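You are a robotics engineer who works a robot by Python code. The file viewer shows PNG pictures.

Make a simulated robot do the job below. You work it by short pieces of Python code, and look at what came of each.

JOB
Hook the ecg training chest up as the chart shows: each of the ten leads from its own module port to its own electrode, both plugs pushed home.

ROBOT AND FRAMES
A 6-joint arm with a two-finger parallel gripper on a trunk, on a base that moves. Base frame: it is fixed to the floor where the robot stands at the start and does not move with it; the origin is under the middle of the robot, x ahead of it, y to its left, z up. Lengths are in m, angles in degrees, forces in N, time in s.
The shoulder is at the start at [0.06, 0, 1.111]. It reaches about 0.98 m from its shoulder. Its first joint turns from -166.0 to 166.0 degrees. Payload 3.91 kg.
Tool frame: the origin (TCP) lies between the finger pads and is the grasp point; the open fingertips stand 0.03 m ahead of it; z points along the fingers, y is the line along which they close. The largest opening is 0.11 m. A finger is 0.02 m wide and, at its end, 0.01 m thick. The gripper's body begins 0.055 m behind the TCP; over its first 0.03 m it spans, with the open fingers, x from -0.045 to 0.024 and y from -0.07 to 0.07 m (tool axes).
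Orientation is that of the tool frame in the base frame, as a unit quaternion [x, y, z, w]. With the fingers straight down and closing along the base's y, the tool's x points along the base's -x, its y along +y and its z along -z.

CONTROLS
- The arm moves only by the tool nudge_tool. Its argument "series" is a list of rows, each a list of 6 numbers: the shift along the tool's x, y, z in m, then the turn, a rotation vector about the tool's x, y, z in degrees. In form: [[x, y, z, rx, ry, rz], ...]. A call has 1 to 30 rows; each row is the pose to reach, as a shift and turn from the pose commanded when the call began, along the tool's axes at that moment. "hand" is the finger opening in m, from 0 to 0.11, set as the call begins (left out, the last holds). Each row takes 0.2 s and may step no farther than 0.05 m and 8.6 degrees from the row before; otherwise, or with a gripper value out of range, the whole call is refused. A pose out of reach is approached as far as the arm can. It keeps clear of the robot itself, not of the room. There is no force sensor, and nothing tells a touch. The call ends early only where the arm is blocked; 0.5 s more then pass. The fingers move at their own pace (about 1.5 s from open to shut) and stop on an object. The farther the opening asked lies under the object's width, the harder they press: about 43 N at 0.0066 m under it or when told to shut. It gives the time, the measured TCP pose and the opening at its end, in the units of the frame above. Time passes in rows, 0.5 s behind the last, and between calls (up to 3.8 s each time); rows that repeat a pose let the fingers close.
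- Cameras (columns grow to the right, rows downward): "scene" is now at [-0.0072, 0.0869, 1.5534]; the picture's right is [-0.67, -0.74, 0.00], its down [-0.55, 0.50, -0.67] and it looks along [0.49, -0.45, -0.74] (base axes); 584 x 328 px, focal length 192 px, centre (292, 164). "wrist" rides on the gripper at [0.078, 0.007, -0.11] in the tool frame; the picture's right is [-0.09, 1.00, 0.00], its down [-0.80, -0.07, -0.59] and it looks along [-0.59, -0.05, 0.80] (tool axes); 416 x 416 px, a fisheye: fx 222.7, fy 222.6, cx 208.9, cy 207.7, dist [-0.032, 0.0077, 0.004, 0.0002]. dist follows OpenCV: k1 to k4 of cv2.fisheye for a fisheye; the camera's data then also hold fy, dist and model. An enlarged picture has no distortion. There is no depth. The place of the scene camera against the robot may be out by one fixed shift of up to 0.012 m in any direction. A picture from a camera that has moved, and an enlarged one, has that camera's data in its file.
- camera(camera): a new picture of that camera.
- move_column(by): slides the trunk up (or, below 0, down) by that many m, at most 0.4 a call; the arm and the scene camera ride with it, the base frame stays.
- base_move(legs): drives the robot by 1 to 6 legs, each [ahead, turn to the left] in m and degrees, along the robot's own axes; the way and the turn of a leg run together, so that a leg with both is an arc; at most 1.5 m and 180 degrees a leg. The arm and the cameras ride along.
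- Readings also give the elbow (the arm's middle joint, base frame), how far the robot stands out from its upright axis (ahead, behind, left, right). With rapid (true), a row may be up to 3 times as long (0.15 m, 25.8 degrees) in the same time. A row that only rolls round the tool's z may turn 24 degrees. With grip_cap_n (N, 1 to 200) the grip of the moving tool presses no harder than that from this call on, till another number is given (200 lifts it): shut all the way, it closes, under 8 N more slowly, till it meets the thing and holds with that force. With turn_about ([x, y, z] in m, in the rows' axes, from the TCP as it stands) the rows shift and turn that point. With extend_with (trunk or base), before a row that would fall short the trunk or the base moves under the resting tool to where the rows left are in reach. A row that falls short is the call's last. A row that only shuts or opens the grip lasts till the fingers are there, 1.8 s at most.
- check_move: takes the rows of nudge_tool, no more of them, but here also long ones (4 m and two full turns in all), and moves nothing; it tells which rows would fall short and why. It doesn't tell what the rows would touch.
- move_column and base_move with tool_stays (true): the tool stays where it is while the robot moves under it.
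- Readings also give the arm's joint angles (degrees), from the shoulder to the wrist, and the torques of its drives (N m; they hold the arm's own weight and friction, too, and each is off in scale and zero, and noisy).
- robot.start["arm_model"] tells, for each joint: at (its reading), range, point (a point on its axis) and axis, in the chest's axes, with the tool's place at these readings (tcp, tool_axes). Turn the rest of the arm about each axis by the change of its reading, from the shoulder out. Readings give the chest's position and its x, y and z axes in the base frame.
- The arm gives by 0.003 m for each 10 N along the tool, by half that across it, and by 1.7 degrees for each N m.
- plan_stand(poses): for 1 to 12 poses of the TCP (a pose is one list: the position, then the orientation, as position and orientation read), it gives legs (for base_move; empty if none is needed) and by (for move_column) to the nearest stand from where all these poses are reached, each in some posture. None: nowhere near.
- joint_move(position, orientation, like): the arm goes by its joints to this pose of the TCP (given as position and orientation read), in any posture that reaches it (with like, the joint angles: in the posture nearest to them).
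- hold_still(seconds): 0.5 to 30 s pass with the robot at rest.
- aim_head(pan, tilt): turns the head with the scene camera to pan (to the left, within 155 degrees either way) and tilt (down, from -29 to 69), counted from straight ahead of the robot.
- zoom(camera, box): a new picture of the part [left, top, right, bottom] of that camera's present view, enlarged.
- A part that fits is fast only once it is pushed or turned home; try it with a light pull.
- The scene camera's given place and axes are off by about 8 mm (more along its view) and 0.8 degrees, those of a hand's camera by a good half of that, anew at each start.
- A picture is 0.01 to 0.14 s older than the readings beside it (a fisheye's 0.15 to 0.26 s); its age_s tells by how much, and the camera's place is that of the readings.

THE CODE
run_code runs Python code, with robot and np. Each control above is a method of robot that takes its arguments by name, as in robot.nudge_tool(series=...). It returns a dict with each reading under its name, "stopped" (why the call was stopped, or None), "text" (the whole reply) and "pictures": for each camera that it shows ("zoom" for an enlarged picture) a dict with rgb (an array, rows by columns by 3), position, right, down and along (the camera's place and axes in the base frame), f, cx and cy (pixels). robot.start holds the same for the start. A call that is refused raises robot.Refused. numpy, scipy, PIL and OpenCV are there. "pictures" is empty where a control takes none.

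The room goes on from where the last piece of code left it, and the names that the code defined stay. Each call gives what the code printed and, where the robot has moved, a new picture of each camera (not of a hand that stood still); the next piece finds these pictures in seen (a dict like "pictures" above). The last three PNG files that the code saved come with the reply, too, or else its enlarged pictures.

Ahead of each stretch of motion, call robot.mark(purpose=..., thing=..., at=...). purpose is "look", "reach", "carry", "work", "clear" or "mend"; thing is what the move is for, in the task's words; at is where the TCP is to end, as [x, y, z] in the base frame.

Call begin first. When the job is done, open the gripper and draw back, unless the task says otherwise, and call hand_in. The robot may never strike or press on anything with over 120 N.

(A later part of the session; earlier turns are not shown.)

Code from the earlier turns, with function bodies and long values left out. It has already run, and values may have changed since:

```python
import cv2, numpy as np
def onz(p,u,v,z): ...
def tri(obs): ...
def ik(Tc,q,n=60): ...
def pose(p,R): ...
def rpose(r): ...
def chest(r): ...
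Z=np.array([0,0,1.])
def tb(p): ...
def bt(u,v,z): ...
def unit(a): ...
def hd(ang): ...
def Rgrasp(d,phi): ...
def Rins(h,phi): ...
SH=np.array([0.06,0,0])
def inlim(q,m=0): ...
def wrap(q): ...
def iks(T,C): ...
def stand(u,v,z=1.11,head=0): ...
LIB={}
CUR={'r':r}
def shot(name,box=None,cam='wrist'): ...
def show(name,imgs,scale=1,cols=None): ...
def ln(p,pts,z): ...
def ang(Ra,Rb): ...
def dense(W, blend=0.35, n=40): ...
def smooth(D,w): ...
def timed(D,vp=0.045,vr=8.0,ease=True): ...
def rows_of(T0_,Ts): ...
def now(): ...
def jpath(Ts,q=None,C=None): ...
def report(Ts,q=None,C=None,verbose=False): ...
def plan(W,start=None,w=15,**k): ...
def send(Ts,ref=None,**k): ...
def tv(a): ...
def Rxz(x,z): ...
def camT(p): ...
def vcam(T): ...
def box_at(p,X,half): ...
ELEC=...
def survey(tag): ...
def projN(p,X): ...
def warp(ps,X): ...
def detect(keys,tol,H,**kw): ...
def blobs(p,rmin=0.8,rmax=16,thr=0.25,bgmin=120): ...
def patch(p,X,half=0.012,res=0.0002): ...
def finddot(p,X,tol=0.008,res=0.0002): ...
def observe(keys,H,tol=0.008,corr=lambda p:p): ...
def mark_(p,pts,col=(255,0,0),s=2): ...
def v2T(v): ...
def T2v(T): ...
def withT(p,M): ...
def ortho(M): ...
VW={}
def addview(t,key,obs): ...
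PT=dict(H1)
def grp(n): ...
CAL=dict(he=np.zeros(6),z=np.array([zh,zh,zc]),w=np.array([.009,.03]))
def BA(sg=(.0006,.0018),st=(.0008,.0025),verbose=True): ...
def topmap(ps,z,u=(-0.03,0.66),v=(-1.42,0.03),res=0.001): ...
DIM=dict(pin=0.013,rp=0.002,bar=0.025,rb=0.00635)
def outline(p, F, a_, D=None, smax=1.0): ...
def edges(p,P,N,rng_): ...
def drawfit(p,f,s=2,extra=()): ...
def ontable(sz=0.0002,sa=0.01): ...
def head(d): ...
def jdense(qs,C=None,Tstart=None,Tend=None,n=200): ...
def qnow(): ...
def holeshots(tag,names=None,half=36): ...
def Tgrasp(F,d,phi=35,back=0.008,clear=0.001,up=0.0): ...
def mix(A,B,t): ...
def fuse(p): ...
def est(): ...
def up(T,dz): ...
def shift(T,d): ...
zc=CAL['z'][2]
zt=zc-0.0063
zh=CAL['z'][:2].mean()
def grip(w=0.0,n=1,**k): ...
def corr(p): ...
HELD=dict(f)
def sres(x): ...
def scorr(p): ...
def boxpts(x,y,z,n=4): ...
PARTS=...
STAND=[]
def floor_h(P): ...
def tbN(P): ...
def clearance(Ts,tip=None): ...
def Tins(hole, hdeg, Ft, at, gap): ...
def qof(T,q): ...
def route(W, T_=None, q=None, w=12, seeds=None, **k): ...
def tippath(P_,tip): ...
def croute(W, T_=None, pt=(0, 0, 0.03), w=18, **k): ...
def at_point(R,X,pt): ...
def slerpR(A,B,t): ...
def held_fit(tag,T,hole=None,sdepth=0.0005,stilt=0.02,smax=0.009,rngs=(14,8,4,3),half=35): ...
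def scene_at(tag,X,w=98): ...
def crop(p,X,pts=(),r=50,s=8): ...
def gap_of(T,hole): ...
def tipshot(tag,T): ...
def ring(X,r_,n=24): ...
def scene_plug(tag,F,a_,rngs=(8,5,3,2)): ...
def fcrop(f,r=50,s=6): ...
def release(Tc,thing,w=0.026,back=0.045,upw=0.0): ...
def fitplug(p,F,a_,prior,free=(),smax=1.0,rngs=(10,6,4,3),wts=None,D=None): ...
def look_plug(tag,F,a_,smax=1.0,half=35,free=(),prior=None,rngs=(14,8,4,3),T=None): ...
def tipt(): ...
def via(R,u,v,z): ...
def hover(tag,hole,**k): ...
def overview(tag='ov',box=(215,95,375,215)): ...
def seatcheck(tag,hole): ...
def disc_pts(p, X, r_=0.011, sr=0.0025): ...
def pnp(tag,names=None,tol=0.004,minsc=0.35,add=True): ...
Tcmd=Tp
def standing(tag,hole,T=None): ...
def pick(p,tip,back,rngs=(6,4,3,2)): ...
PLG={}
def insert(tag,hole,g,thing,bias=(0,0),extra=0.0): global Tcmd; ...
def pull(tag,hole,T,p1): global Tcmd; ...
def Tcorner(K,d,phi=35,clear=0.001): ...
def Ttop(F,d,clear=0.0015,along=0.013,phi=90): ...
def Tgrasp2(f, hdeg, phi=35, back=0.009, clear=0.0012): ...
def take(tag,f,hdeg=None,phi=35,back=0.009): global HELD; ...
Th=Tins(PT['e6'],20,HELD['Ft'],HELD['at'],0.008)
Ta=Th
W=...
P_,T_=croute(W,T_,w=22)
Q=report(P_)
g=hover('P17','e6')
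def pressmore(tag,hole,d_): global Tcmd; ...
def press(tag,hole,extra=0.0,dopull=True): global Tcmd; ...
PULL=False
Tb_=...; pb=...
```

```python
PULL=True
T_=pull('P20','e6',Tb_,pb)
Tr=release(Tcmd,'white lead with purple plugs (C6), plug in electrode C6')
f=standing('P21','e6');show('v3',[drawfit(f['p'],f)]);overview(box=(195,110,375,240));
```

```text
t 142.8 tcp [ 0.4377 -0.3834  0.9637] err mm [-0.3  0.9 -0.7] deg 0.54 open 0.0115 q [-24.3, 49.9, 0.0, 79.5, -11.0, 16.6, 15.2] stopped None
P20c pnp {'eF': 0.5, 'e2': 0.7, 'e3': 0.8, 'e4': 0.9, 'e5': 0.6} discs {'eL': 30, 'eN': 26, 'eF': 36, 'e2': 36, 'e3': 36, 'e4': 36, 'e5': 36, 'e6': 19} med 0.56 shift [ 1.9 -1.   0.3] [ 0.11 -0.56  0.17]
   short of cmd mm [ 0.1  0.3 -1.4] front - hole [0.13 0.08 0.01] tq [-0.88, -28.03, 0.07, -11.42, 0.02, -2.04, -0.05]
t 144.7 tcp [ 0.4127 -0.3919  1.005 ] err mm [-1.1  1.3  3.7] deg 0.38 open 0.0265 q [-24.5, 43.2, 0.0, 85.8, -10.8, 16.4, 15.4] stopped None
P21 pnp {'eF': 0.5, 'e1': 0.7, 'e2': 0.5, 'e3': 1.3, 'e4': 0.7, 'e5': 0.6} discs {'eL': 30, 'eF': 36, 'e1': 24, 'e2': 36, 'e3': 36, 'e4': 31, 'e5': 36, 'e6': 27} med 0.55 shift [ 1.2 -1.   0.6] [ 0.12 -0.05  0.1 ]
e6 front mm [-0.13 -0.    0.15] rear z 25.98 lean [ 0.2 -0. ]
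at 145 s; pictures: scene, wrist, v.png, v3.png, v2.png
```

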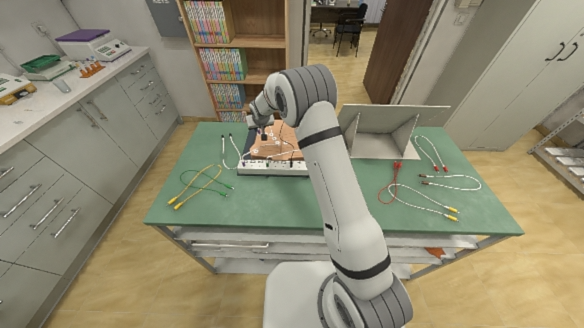

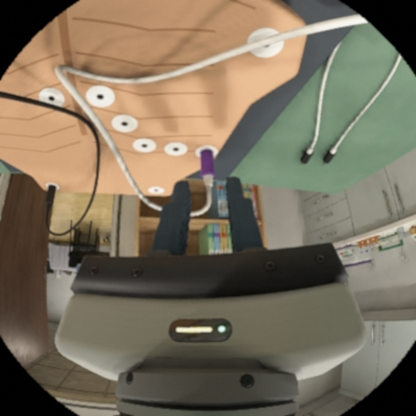

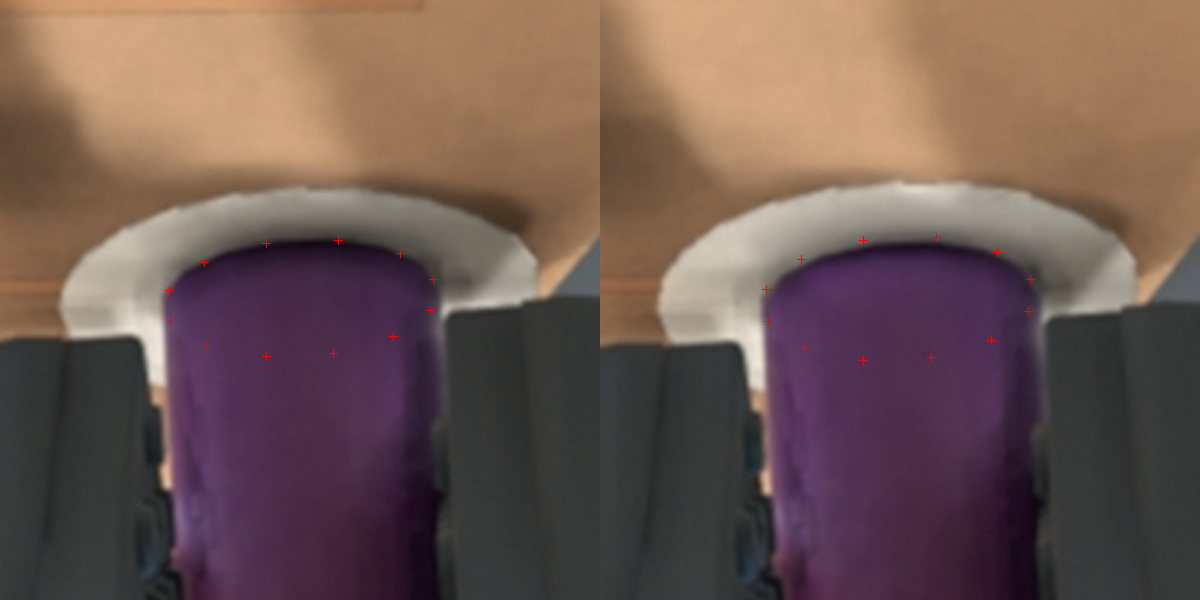

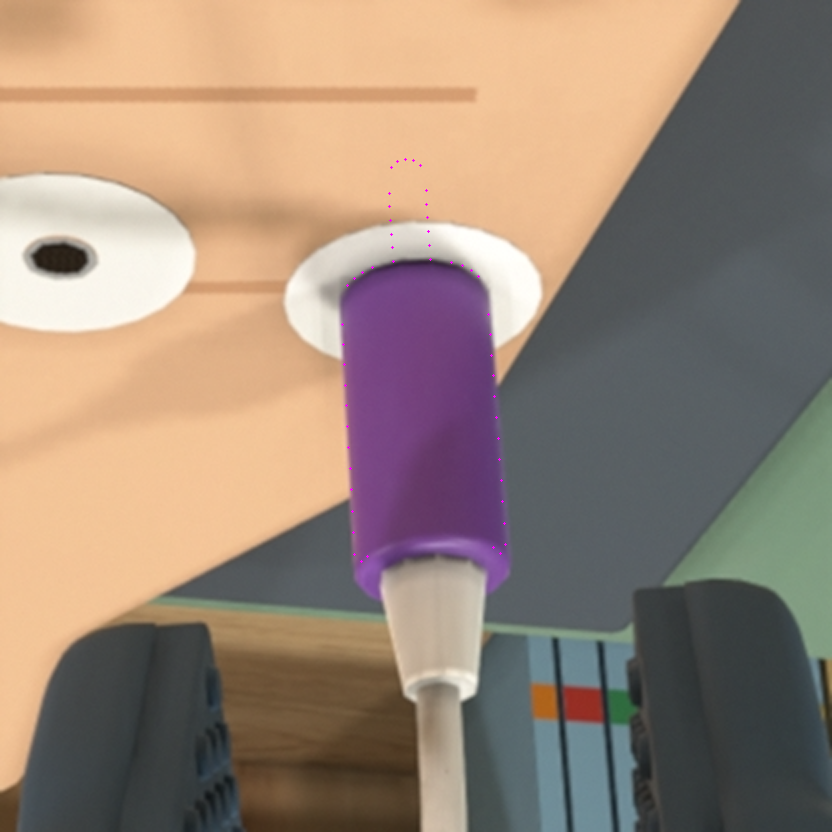

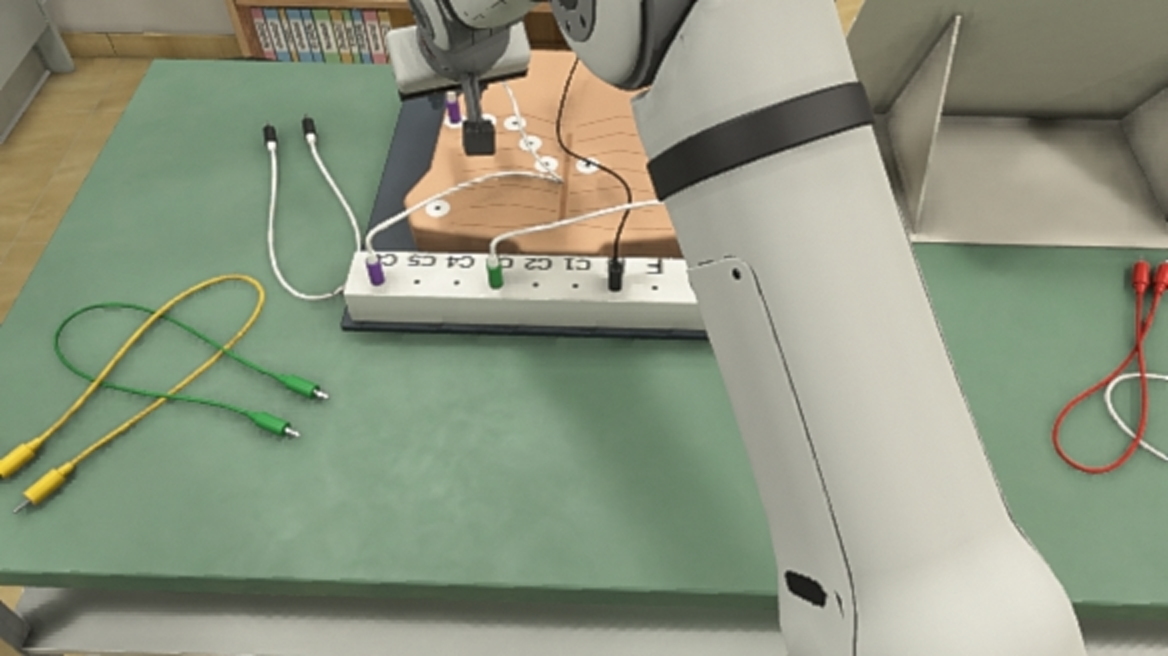

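```python
sp=scene_at('S28',bt(0.45,-0.2,zc));show('v',[sp],2)
pB=withT(LIB['B'],VW['B']['M'])
for n,tip,back in [('wkL',(380,132),(369.5,119)),('wkR',(369.5,148),(358,135))]:
    A_=onz(pB,*tip,zc);B_=onz(pB,*back,zc);d_=unit(A_-B_)
    f=fitplug(sp,(A_+B_)/2+0.006*d_,d_,ontable(0.00005,0.002),rngs=(8,5,3,2),wts=dict(b=1,p=.02,f=.8,r=.6,t=.1));f['p']=sp;PLG[n]=f;print(n,tb(f['F']),head(f['a']),f['rms'],tb((A_+B_)/2+0.006*d_),head(d_))
    Tg=Tgrasp2(f,19);o,w=iks(Tg,chest(CUR['r']));print(w,[(np.round(q).astype(int).tolist(),inlim(q)) for q in o]);print(clearance([Tg]))
show('v2',[fcrop(PLG['wkL'],40,8),fcrop(PLG['wkR'],40,8)])
```

```text
wkL [ 0.4867 -0.1714  0.8856] 20.042866062472104 0.230956559840272 [ 0.4833 -0.1726  0.8856] 19.088598065348844
0.7181243632068286 [([-39, 71, 0, 55, -85, 18, -82], True), ([-39, 71, 0, 55, 95, -18, 98], True)]
{'body': (20, 0), 'shell': (51, 0), 'cam': (146, 0), 'wrist': (59, 0)}
wkR [ 0.5003 -0.2092  0.8856] 20.54280423431065 0.2115145971418919 [ 0.4973 -0.2097  0.8856] 18.80507417233714
0.7049962924774993 [([-36, 68, 0, 60, -97, 15, -72], True), ([-36, 68, 0, 60, 83, -15, 108], True)]
{'body': (-27, 0), 'shell': (4, 0), 'cam': (146, 0), 'wrist': (43, 0)}
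at 145 s; pictures: v.png, v2.png
```

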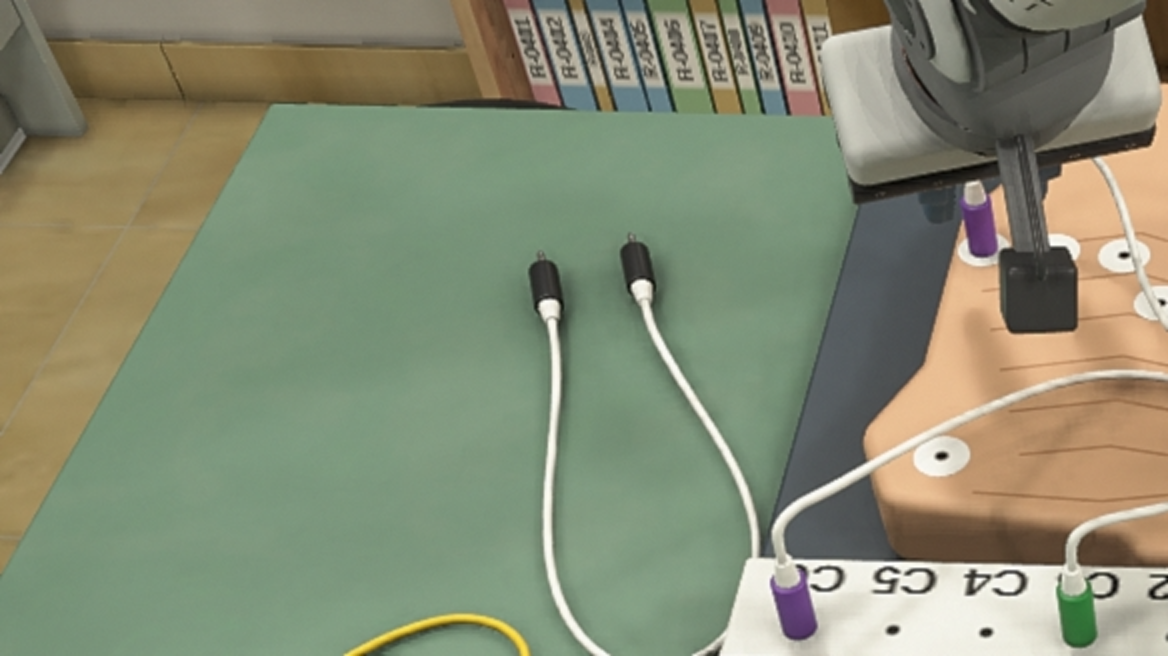

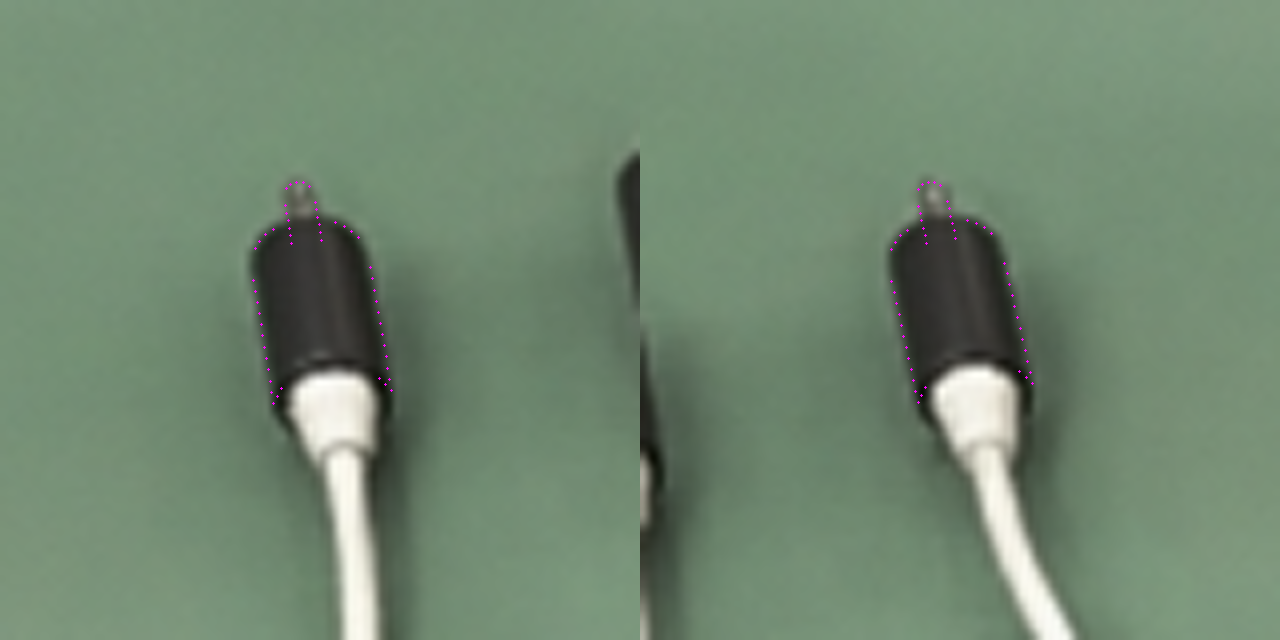

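```python
def floor_h(P):
    u,v=P[:,0],P[:,1];h=np.full(len(P),zt)
    h[(u>0.205)&(u<0.62)&(v>-0.685)&(v<-0.295)]=zt+0.009
    h[(u>0.217)&(u<0.28)&(v>-0.672)&(v<-0.31)]=zh
    hw=np.interp(u,[.285,.31,.34,.385,.47,.53,.58],[.10,.138,.153,.137,.137,.103,.098]);h[(u>0.285)&(u<0.585)&(np.abs(v+0.494)<hw)]=zh
    for n in STAND:
        c=tb(PT[n]);h[np.hypot(u-c[0],v-c[1])<0.012]=zh+0.037
    m=(v>-1.19)&(v<-0.74)&(u>0.35)&(u<0.57);h[m]=np.maximum(h[m],zt+0.26*np.clip(np.minimum((u[m]-0.33)/0.08,(0.58-u[m])/0.15),0,1))
    h[(u<-0.01)|(v>0.01)|(v<-1.41)|(u>0.64)]=0.3
    return h
PARTS['body']=boxpts((-.045,.024),(-.07,.07),(-.085,-.055),6);PARTS['shell']=boxpts((-.028,.028),(-.07,.07),(-.11,-.085),6)
fb=PLG['wkR'];Tg=Tgrasp2(fb,19);print(clearance([Tg]));T_=camT(f['p']) if False else est()
T1=up(shift(T_,tv([-0.035,0.01,0])),0.065)
P_,T_=route([T1,up(Tg,0.11),up(Tg,0.025)],T_,seeds=[None,[-36,55,0,65,-90,15,-80],None]);report(P_,verbose=True);print(clearance(P_,[0,0,.03]))
```

```text
{'body': (11, 0), 'shell': (42, 0), 'cam': (146, 0), 'wrist': (59, 0)}
28 rows; lim ok True ikerr 0.0000 maxstep [ 2  5  0  2 11  3 11] end [-36  66   0  61 -91  15 -78]
[ 0.4042 -0.3894  1.0242] [-25  41   0  87 -11  18  16]
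[ 0.3836 -0.3842  1.0627] [-26  36   0  89 -12  21  18]
[ 0.3782 -0.3681  1.0708] [-28  35   0  89 -14  21  14]
[ 0.3811 -0.3579  1.0723] [-29  36   0  87 -16  21   9]
[ 0.385  -0.349   1.0736] [-29  37   0  86 -18  21   3]
[ 0.3892 -0.3408  1.0748] [-30  38   0  85 -20  21  -3]
[ 0.3936 -0.333   1.0759] [-30  38   0  84 -21  20  -8]
[ 0.3982 -0.3254  1.0768] [-31  39   0  82 -23  20 -14]
[ 0.4027 -0.318   1.0776] [-31  40   0  81 -25  20 -20]
[ 0.4073 -0.3109  1.0782] [-32  41   0  80 -27  20 -26]
[ 0.4118 -0.3038  1.0785] [-32  42   0  79 -29  20 -31]
[ 0.4163 -0.2969  1.0787] [-32  43   0  77 -31  20 -37]
[ 0.4207 -0.29    1.0786] [-33  44   0  76 -33  19 -43]
[ 0.4251 -0.2833  1.0782] [-33  44   0  75 -35  19 -49]
[ 0.4293 -0.2767  1.0774] [-33  45   0  73 -37  19 -54]
[ 0.4335 -0.2702  1.0763] [-34  46   0  72 -39  19 -60]
[ 0.4376 -0.2638  1.0747] [-34  47   0  71 -41  19 -65]
[ 0.4416 -0.2575  1.0726] [-34  48   0  70 -44  18 -71]
[ 0.4456 -0.2514  1.0699] [-35  50   0  68 -46  18 -76]
[ 0.4494 -0.2454  1.0663] [-35  51   0  67 -49  18 -81]
[ 0.4531 -0.2397  1.0618] [-35  52   0  66 -51  18 -86]
[ 0.4566 -0.2342  1.0559] [-35  53   0  65 -54  17 -91]
[ 0.4601 -0.2291  1.048 ] [-36  55   0  64 -58  17 -95]
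[ 0.4634 -0.2247  1.0369] [-36  56   0  63 -62  17 -99]
[ 0.4664 -0.2216  1.0185] [ -36   58    0   62  -67   16 -102]
[ 0.4688 -0.2208  0.9783] [-36  62   0  61 -78  16 -95]
[ 0.4681 -0.2209  0.9453] [-36  65   0  61 -87  15 -84]
[ 0.4669 -0.2211  0.9299] [-36  66   0  61 -91  15 -78]
{'body': (36, 27), 'shell': (67, 27), 'cam': (94, 0), 'wrist': (84, 27), 'tip': (33, 27)}
at 145 s; pictures: none, as the robot has not moved
```

```python
robot.mark(purpose='reach',thing='white lead with black plugs (C5), first plug',at=Tg[:3,3].tolist())
send(P_,T_,hand=0.03)
f=look_plug('K1',fb['F'],fb['a'],rngs=(25,14,8,4,3));show('v',[drawfit(f['p'],f)]);overview(box=(195,110,375,240));
```

```text
t 150.6 tcp [ 0.4667 -0.2203  0.9288] err mm [-0.3  0.8 -1.1] deg 0.37 open 0.0305 q [-36.1, 66.1, 0.0, 60.6, -91.1, 15.5, -78.1] stopped None
K1 pnp {} discs {'e5': 12, 'e6': 27} med 0.88 shift [ 1.6  0.7 -0.9] [-0.05 -0.03 -0.02]
K1 F [ 0.5011 -0.2081  0.8856] head 20.0 az -0.000 rms 0.76 {'t': -0.08, 'f': 0.01, 'b': -0.81, 'r': 0.65, 'p': -0.66} {} in tool [-16.5392  -1.572   55.351 ] [ 0.5729 -0.0208  0.8194] corner 27.2
at 151 s; pictures: scene, wrist, v.png, v2.png
```

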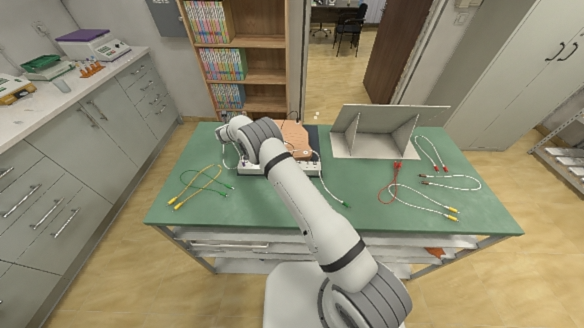

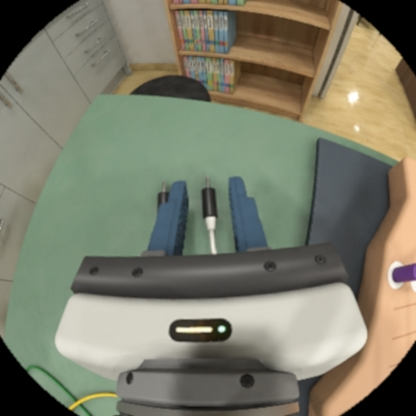

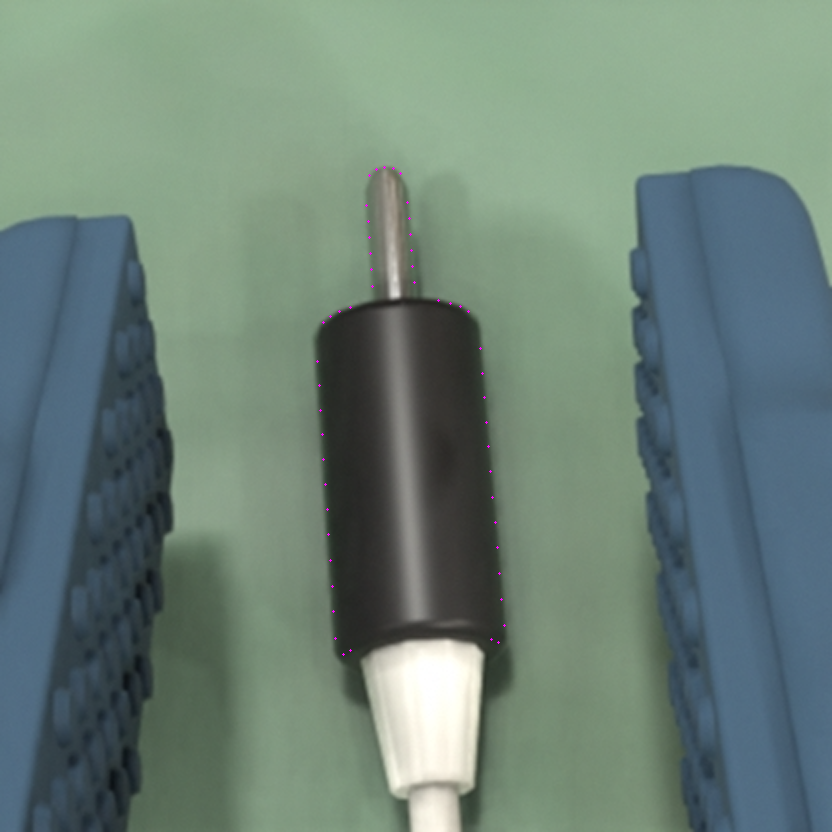

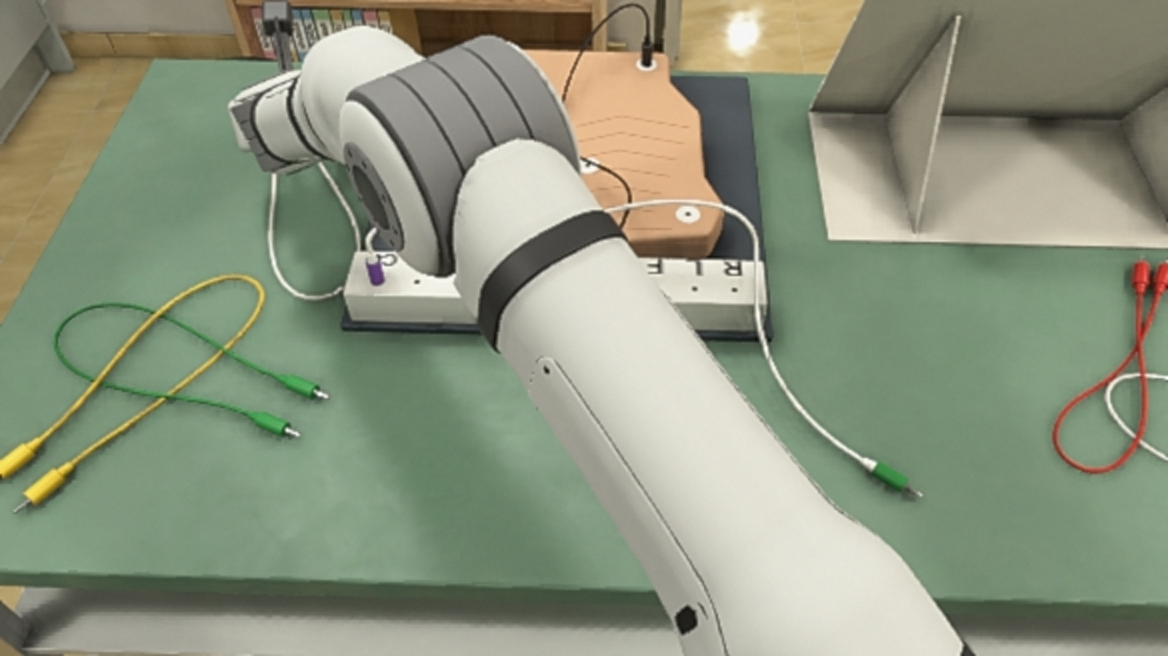

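```python
g=take('K2',f);show('v',[drawfit(g['p'],g)])
def trace(pa,A,pb,B):
    B=np.array(B,float);Bs=np.vstack([B[i]+np.linspace(0,1,30)[:,None]*(B[i+1]-B[i]) for i in range(len(B)-1)]);out=[]
    for a_ in A:
        c=[tri([(pa,*a_),(pb,*b_)]) for b_ in Bs];e=np.array([x[1][0]+(1 if not 0.87<x[0][2]<1.1 else 0) for x in c]);j=e.argmin();X=c[j][0];out.append(X);print(a_,tb(X)-[0,0,zh],e[j])
    return out
ov=scorr(LIB['ov']);pw=corr(LIB['P21'])
trace(ov,np.array([(507,85),(515,110),(525,135),(540,160),(560,178)])/2,pw,[(200,213),(160,208),(140,195),(120,160),(95,120),(70,90),(58,70)])
trace(ov,np.array([(535,175),(500,174),(460,186),(420,204),(385,222)])/2,pw,[(58,70),(100,80),(140,81),(190,68),(250,48),(310,28),(360,17)]);
```

```text
t 151.8 tcp [ 0.4679 -0.2198  0.9051] err mm [0.  0.4 0.2] deg 0.28 open 0.0305 q [-35.8, 68.4, 0.0, 59.9, -98.9, 14.1, -70.7] stopped None
t 152.5 open 0.0112 tcp [ 0.4668 -0.2195  0.9047] None
K2 pnp {} discs {} med 0.00 shift [0. 0. 0.] [0. 0. 0.]
K2 F [ 0.5001 -0.2084  0.8856] head 20.0 az -0.000 rms 0.51 {'p': 0.56, 'f': -0.05, 'b': -0.31, 't': 0.18} {} in tool [ 4.2303 -0.1003 39.4294] [0.5674 0.0002 0.8235] corner 0.9
[253.5  42.5] [ 0.4427 -0.4353  0.0557] 0.0001
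[257.5  55. ] [ 0.4095 -0.4455  0.0525] 0.0
[262.5  67.5] [ 0.3806 -0.4567  0.0472] 0.0001
[270.  80.] [ 0.3521 -0.4721  0.0422] 0.0
[280.  89.] [ 0.354  -0.4893  0.0194] 0.0004
[267.5  87.5] [ 0.3829 -0.4626 -0.0046] 0.0
[250.  87.] [ 0.3636 -0.4324  0.0138] 0.0001
[230.  93.] [ 0.3326 -0.4007  0.0272] 0.0
[210. 102.] [ 0.2858 -0.3751  0.0497] 0.0
[192.5 111. ] [ 0.2865 -0.3443  0.0215] 0.0054
at 153 s; pictures: scene, wrist, v.png
```

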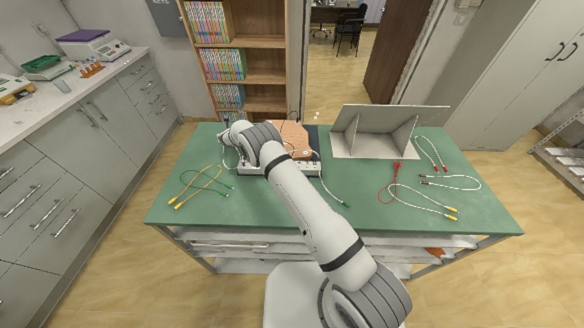

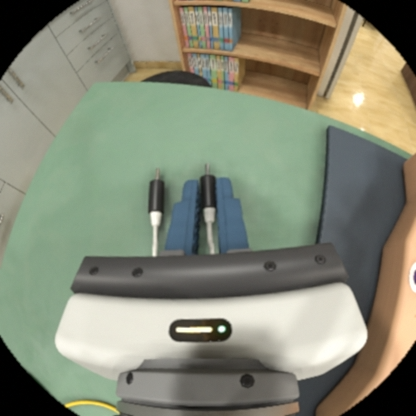

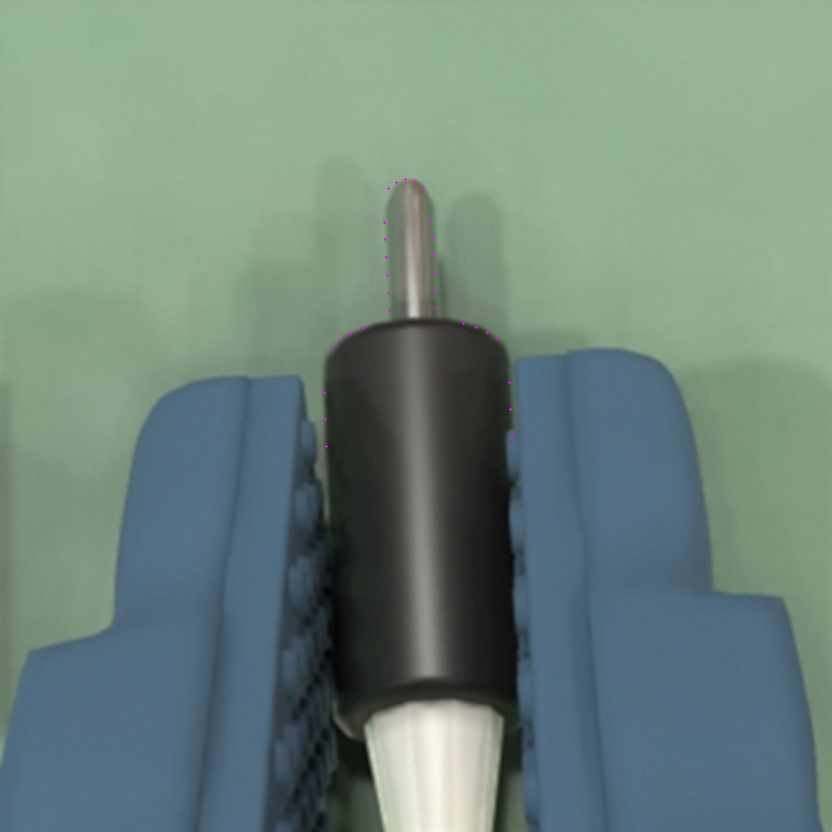

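```python
def combo(segs,T_=None,w=14,pt=(0,0,0.03),**k):
    # segs: ('c',[poses]) straight pieces, ('j',pose,seed) a piece made by the joints but with its tool point kept on a straight line
    T_=est() if T_ is None else T_;M=pose(pt,np.eye(3));Mi=np.linalg.inv(M);D=[T_@M];q=qnow()
    for s in segs:
        A=D[-1]@Mi;q=qof(A,q)
        if s[0]=='c':
            d_=dense([D[-1]]+[T@M for T in s[1]]);q=jpath([T@Mi for T in d_[::8]],q)[0][-1]
        else:
            qb=qof(s[1],s[2] if len(s)>2 and s[2] is not None else q);d0=jdense([q,qb],Tstart=A,Tend=s[1],n=60);pa,pb=(A@M)[:3,3],(s[1]@M)[:3,3]
            d_=dense([pose(pa+(pb-pa)*t,T[:3,:3]) for T,t in zip(d0,np.linspace(0,1,60))][::3]+[s[1]@M]);q=qb
        D+=d_[1:]
    return timed([T@Mi for T in smooth(D,w)],**k),T_
T_=g['T'];Th=Tins(PT['e5'],-10,HELD['Ft'],HELD['at'],0.007);Tpre=shift(Th,tv([-0.035,0.004,0]))
P_,T_=combo([('c',[up(shift(T_,tv([-0.02,-0.01,0])),0.10)]),('j',up(Tpre,0.085),[-25,42,0,82,-40,30,50]),('c',[up(Tpre,0.004),Th])],T_);Q=report(P_,verbose=True);print(clearance(P_,tipt()))
```

```text
31 rows; lim ok True ikerr 0.0000 maxstep [1 5 0 4 6 4 7] end [-28  50   0  76 -41  33  70]
[ 0.463  -0.2225  0.9262] [-36  66   0  62 -99  14 -71]
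[ 0.4543 -0.2269  0.9696] [-36  60   0  67 -93  14 -77]
[ 0.4464 -0.2337  1.005 ] [-36  56   0  70 -87  15 -79]
[ 0.4441 -0.2402  1.0079] [-36  55   0  71 -86  16 -71]
[ 0.4421 -0.2466  1.0102] [-36  54   0  72 -86  17 -64]
[ 0.44   -0.2531  1.0125] [-36  53   0  73 -85  18 -57]
[ 0.438  -0.2595  1.0148] [-36  53   0  74 -83  19 -51]
[ 0.4361 -0.2659  1.0172] [-36  52   0  74 -82  20 -44]
[ 0.4341 -0.2724  1.0195] [-36  51   0  75 -80  21 -38]
[ 0.4322 -0.2789  1.0219] [-36  50   0  76 -79  22 -32]
[ 0.4303 -0.2853  1.0243] [-36  50   0  77 -77  23 -26]
[ 0.4285 -0.2918  1.0267] [-36  49   0  77 -75  24 -20]
[ 0.4267 -0.2984  1.0292] [-35  48   0  78 -73  25 -14]
[ 0.4249 -0.3049  1.0317] [-35  48   0  78 -70  25  -9]
[ 0.4231 -0.3115  1.0341] [-35  47   0  78 -68  26  -3]
[ 0.4214 -0.3181  1.0366] [-35  47   0  79 -66  27   3]
[ 0.4197 -0.3247  1.0392] [-34  46   0  79 -64  28   8]
[ 0.418  -0.3313  1.0417] [-34  45   0  79 -61  29  13]
[ 0.4164 -0.338   1.0442] [-34  45   0  80 -59  30  19]
[ 0.4148 -0.3447  1.0468] [-33  44   0  80 -56  31  24]
[ 0.4132 -0.3515  1.0493] [-33  44   0  80 -54  32  29]
[ 0.4116 -0.3583  1.0519] [-33  43   0  80 -52  32  35]
[ 0.4101 -0.3651  1.0545] [-32  43   0  80 -49  33  40]
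[ 0.4086 -0.372   1.0571] [-32  42   0  80 -47  34  45]
[ 0.4071 -0.379   1.0597] [-31  42   0  80 -44  35  50]
[ 0.4056 -0.3859  1.0623] [-31  41   0  80 -42  36  56]
[ 0.4042 -0.393   1.0649] [-30  41   0  80 -40  37  61]
[ 0.4028 -0.3998  1.0536] [-30  41   0  81 -38  37  67]
[ 0.4032 -0.4004  1.0091] [-29  44   0  83 -43  33  73]
[ 0.4223 -0.4026  0.9844] [-28  48   0  79 -43  32  73]
[ 0.4377 -0.4044  0.9826] [-28  50   0  76 -41  33  70]
{'body': (32, 0), 'shell': (63, 0), 'cam': (80, 30), 'wrist': (79, 0), 'tip': (7, 30)}
at 153 s; pictures: none, as the robot has not moved
```

```python
P_,T_=combo([('c',[up(shift(T_,tv([-0.02,-0.01,0])),0.10)]),('j',up(Tpre,0.085),[-25,42,0,82,-40,30,50]),('c',[up(Tpre,0.004),Th])],T_,vr=8.35);print(len(P_))
robot.mark(purpose='carry',thing='white lead with black plugs (C5), plug to electrode C5',at=Th[:3,3].tolist())
send(P_,T_)
g=hover('K3','e5');overview(box=(195,110,375,240));
```

```text
30
t 159.0 tcp [ 0.4385 -0.4028  0.9781] err mm [ 0.8  1.6 -4.5] deg 0.44 open 0.0111 q [-27.4, 50.5, 0.0, 75.3, -40.1, 32.9, 68.9] stopped None
K3 pnp {'e1': 0.7, 'e2': 0.6, 'e3': 0.5, 'e4': 0.7, 'e5': 1.3} discs {'e1': 28, 'e2': 36, 'e3': 36, 'e4': 36, 'e5': 35, 'e6': 30} med 0.47 shift [ 0.7 -1.4  0.8] [-0.02  0.15  0.08]
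K3 in tool [ 4.2578 -0.4174 39.4818] [ 0.5737 -0.0033  0.819 ] was [ 4.2303 -0.1003 39.4294] rms 1.06 {'p': 0.96, 'f': 0.06, 'b': 0.24, 't': -2.6}
   tip - hole mm (u,v,z) [ 0.25 -0.08  2.34] lean deg (u,v) [-1.2  0.1]
at 159 s; pictures: scene, wrist, v.png, v2.png
```

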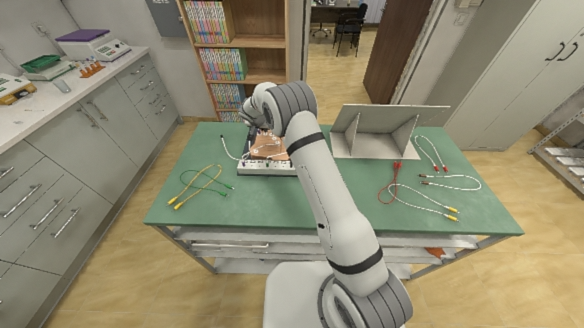

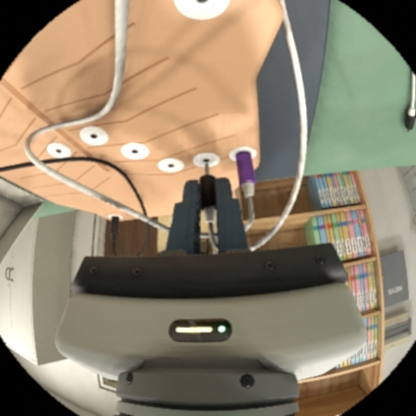

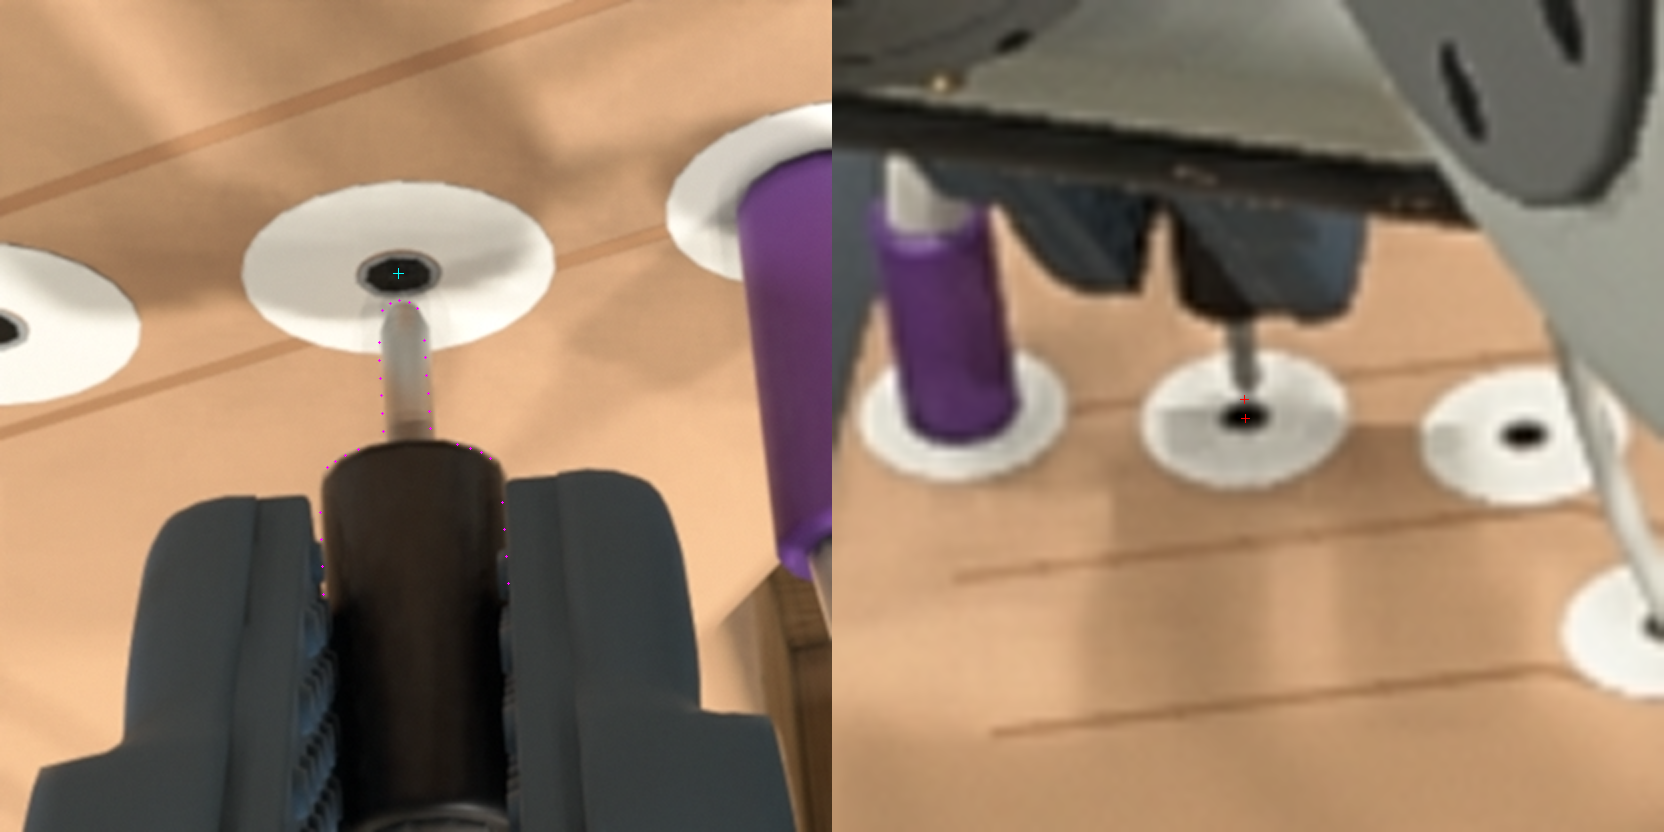

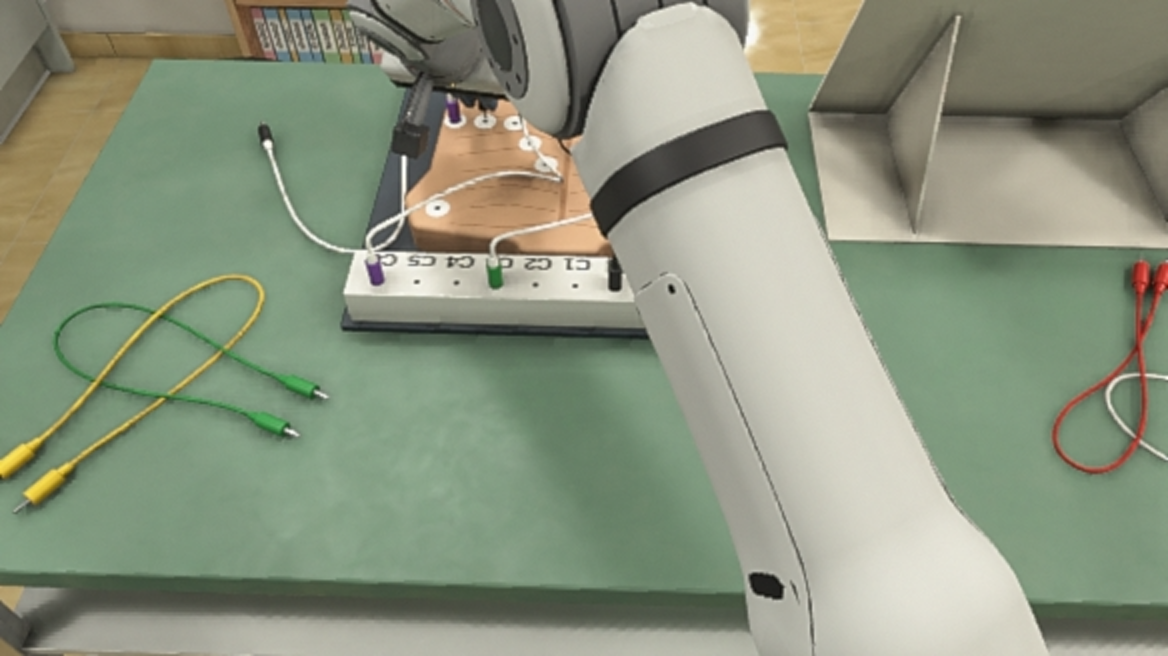

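```python
def press(tag,hole,extra=0.0):
    global Tcmd
    c=chest(CUR['r']);r_=np.linalg.norm((PT[hole]-(c@np.r_[SH,1])[:3])[:2]);over=(0.0090+(r_-0.52)*0.025)*1.25+extra
    Tn=up(Tcmd,-(DIM['pin']-0.007+over));n=int(np.ceil((DIM['pin']-0.007+over)/0.0055))
    send([mix(Tcmd,Tn,t) for t in np.linspace(0,1,n+1)[1:]]+[Tn],Tcmd);Tcmd=Tn
    T,p1=seatcheck(tag+'b',hole);CUR['seat']=(T,p1)
    if gap_of(T,hole)[2]>(0.45 if hole in ELEC else 0.15):
        print('pressed; no pull yet');show('v',[crop(p1,PT[hole],ring(PT[hole],DIM['rb'],12),100,4)]);return None
    return pull(tag,hole,T,p1)
def pull(tag,hole,T,p1):
    global Tcmd
    Tp=Tcmd.copy();Tp[2,3]=T[2,3]+0.003
    send([mix(Tcmd,Tp,0.55),Tp],Tcmd);Tcmd=Tp
    T,p2=seatcheck(tag+'c',hole);show('v',[mark_(p,ring(PT[hole],DIM['rb'],12),s=4)[500:1300,430:1230] for p in(p1,p2)])
    if hole not in STAND:STAND.append(hole)
    return T
T_=insert('K4','e5',g,'white lead with black plugs (C5), push plug home in electrode C5',bias=(-0.0004,-0.0001))
```

```text
t 160.2 tcp [ 0.4384 -0.4033  0.9771] err mm [0.3 1.1 8.2] deg 0.79 open 0.0111 q [-27.6, 50.8, 0.0, 75.5, -41.3, 32.4, 70.2] stopped None
K4a pnp {'e1': 0.6, 'e2': 0.5, 'e3': 0.7, 'e4': 0.7} discs {'e1': 30, 'e2': 36, 'e3': 36, 'e4': 36, 'e5': 34, 'e6': 29} med 0.48 shift [-0.1 -0.3  1. ] [-0.01  0.18  0.07]
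   short of cmd mm [0.4 0.9 7. ] front - hole [ 0.58  0.65 14.1 ] tq [0.68, -20.12, 0.12, -4.81, -0.05, -0.22, -0.06]
NOT IN
at 160 s; pictures: scene, wrist, v.png
```

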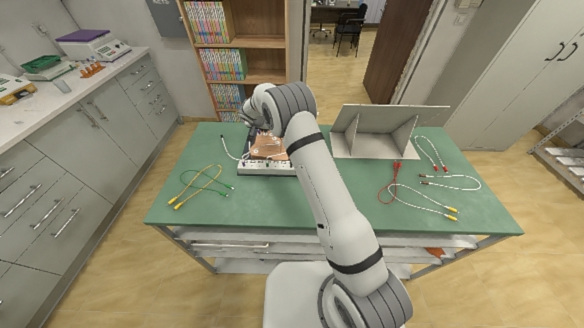

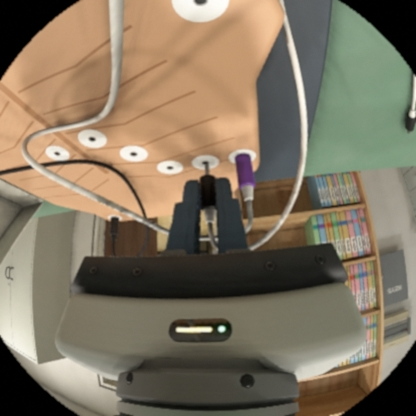

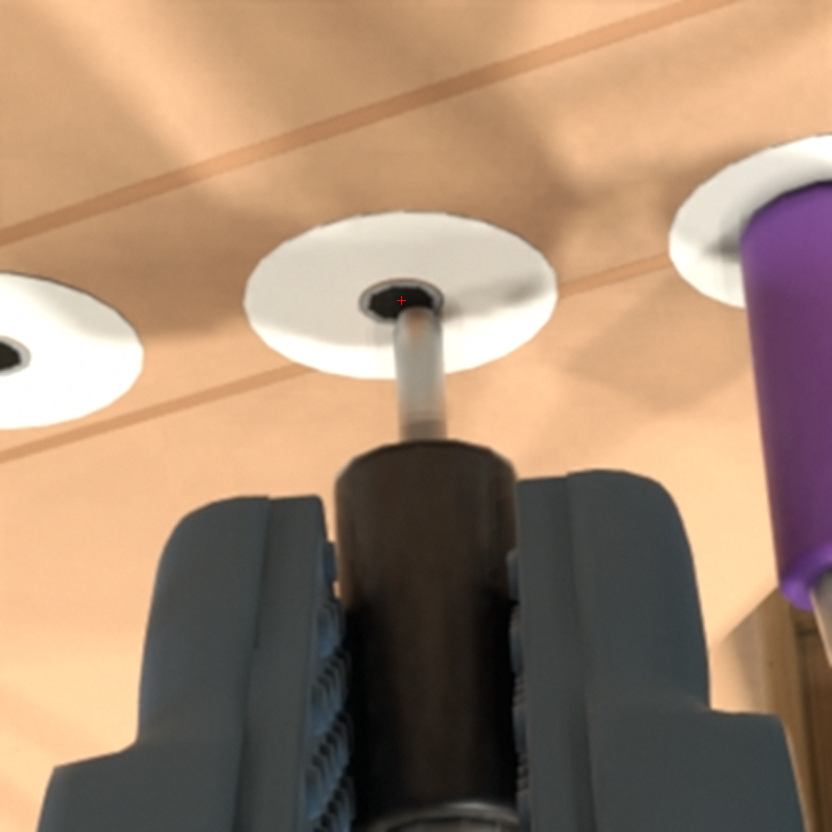

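```python
_shot0=shot
def shot(name,box=None,cam='wrist'):
    p=_shot0(name,box,cam);p['r']={k:v for k,v in CUR['r'].items() if k not in('pictures','text')};return p
PNPLOG=[];_pnp0=pnp
def pnp(tag,*a,**k):
    T=_pnp0(tag,*a,**k);PNPLOG.append((tag,T,LIB[tag]['r'],fuse(LIB[tag])));return T
T_=pnp('K5',add=False);vw=unit(HELD['Ft']-CAL['H'][:3,3]);HELD['Ft']=HELD['Ft']+0.0019*vw;HELD['Ft'][1]=-0.0002
tip=(T_@np.r_[tipt(),1])[:3];print(1000*(tb(tip)-tb(PT['e5'])))
# command frame: Tcmd is 7 mm below the present pose
off=(PT['e5']-tip)*[1,1,0];T1=pose(T_[:3,3]+off+(PT['e5'][2]-tip[2])*Z,Tcmd[:3,:3])
robot.mark(purpose='mend',thing='white lead with black plugs (C5), centre the pin on electrode C5',at=up(T1,-DIM['pin'])[:3,3].tolist())
Tl=Tcmd.copy();Tl[2,3]=T1[2,3]+0.003
send([Tl,up(T1,0.003),up(T1,0.002)],Tcmd);Tcmd=up(T1,0.002)
g=hover('K6','e5',sdepth=0.0002)
```

```text
K5 pnp {'e1': 0.6, 'e2': 0.5, 'e3': 0.7, 'e4': 0.6} discs {'e1': 30, 'e2': 36, 'e3': 36, 'e4': 36, 'e5': 35, 'e6': 29} med 0.52 shift [-0.1 -0.3  1. ] [-0.02  0.19  0.08]
[ 2.1319  0.5916 -0.6732]
t 161.3 tcp [ 0.4366 -0.4044  0.9841] err mm [ 0.3 -0.3  5.5] deg 0.32 open 0.0111 q [-27.5, 50.0, 0.0, 75.8, -40.2, 32.9, 69.0] stopped None
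K6 pnp {'e1': 0.6, 'e2': 0.5, 'e3': 0.7, 'e4': 0.7} discs {'e1': 28, 'e2': 36, 'e3': 36, 'e4': 36, 'e5': 35, 'e6': 31} med 0.48 shift [0.2 0.2 1.4] [-0.05  0.13  0.13]
K6 in tool [ 3.3414 -0.3609 41.1517] [0.5677 0.0057 0.8232] was [ 3.3514 -0.2    41.1491] rms 0.66 {'p': -0.52, 'f': -0.09, 'b': 0.29, 't': 0.32}
   tip - hole mm (u,v,z) [0.98 0.49 5.2 ] lean deg (u,v) [-0.5  0.6]
at 161 s; pictures: scene, wrist, v.png
```

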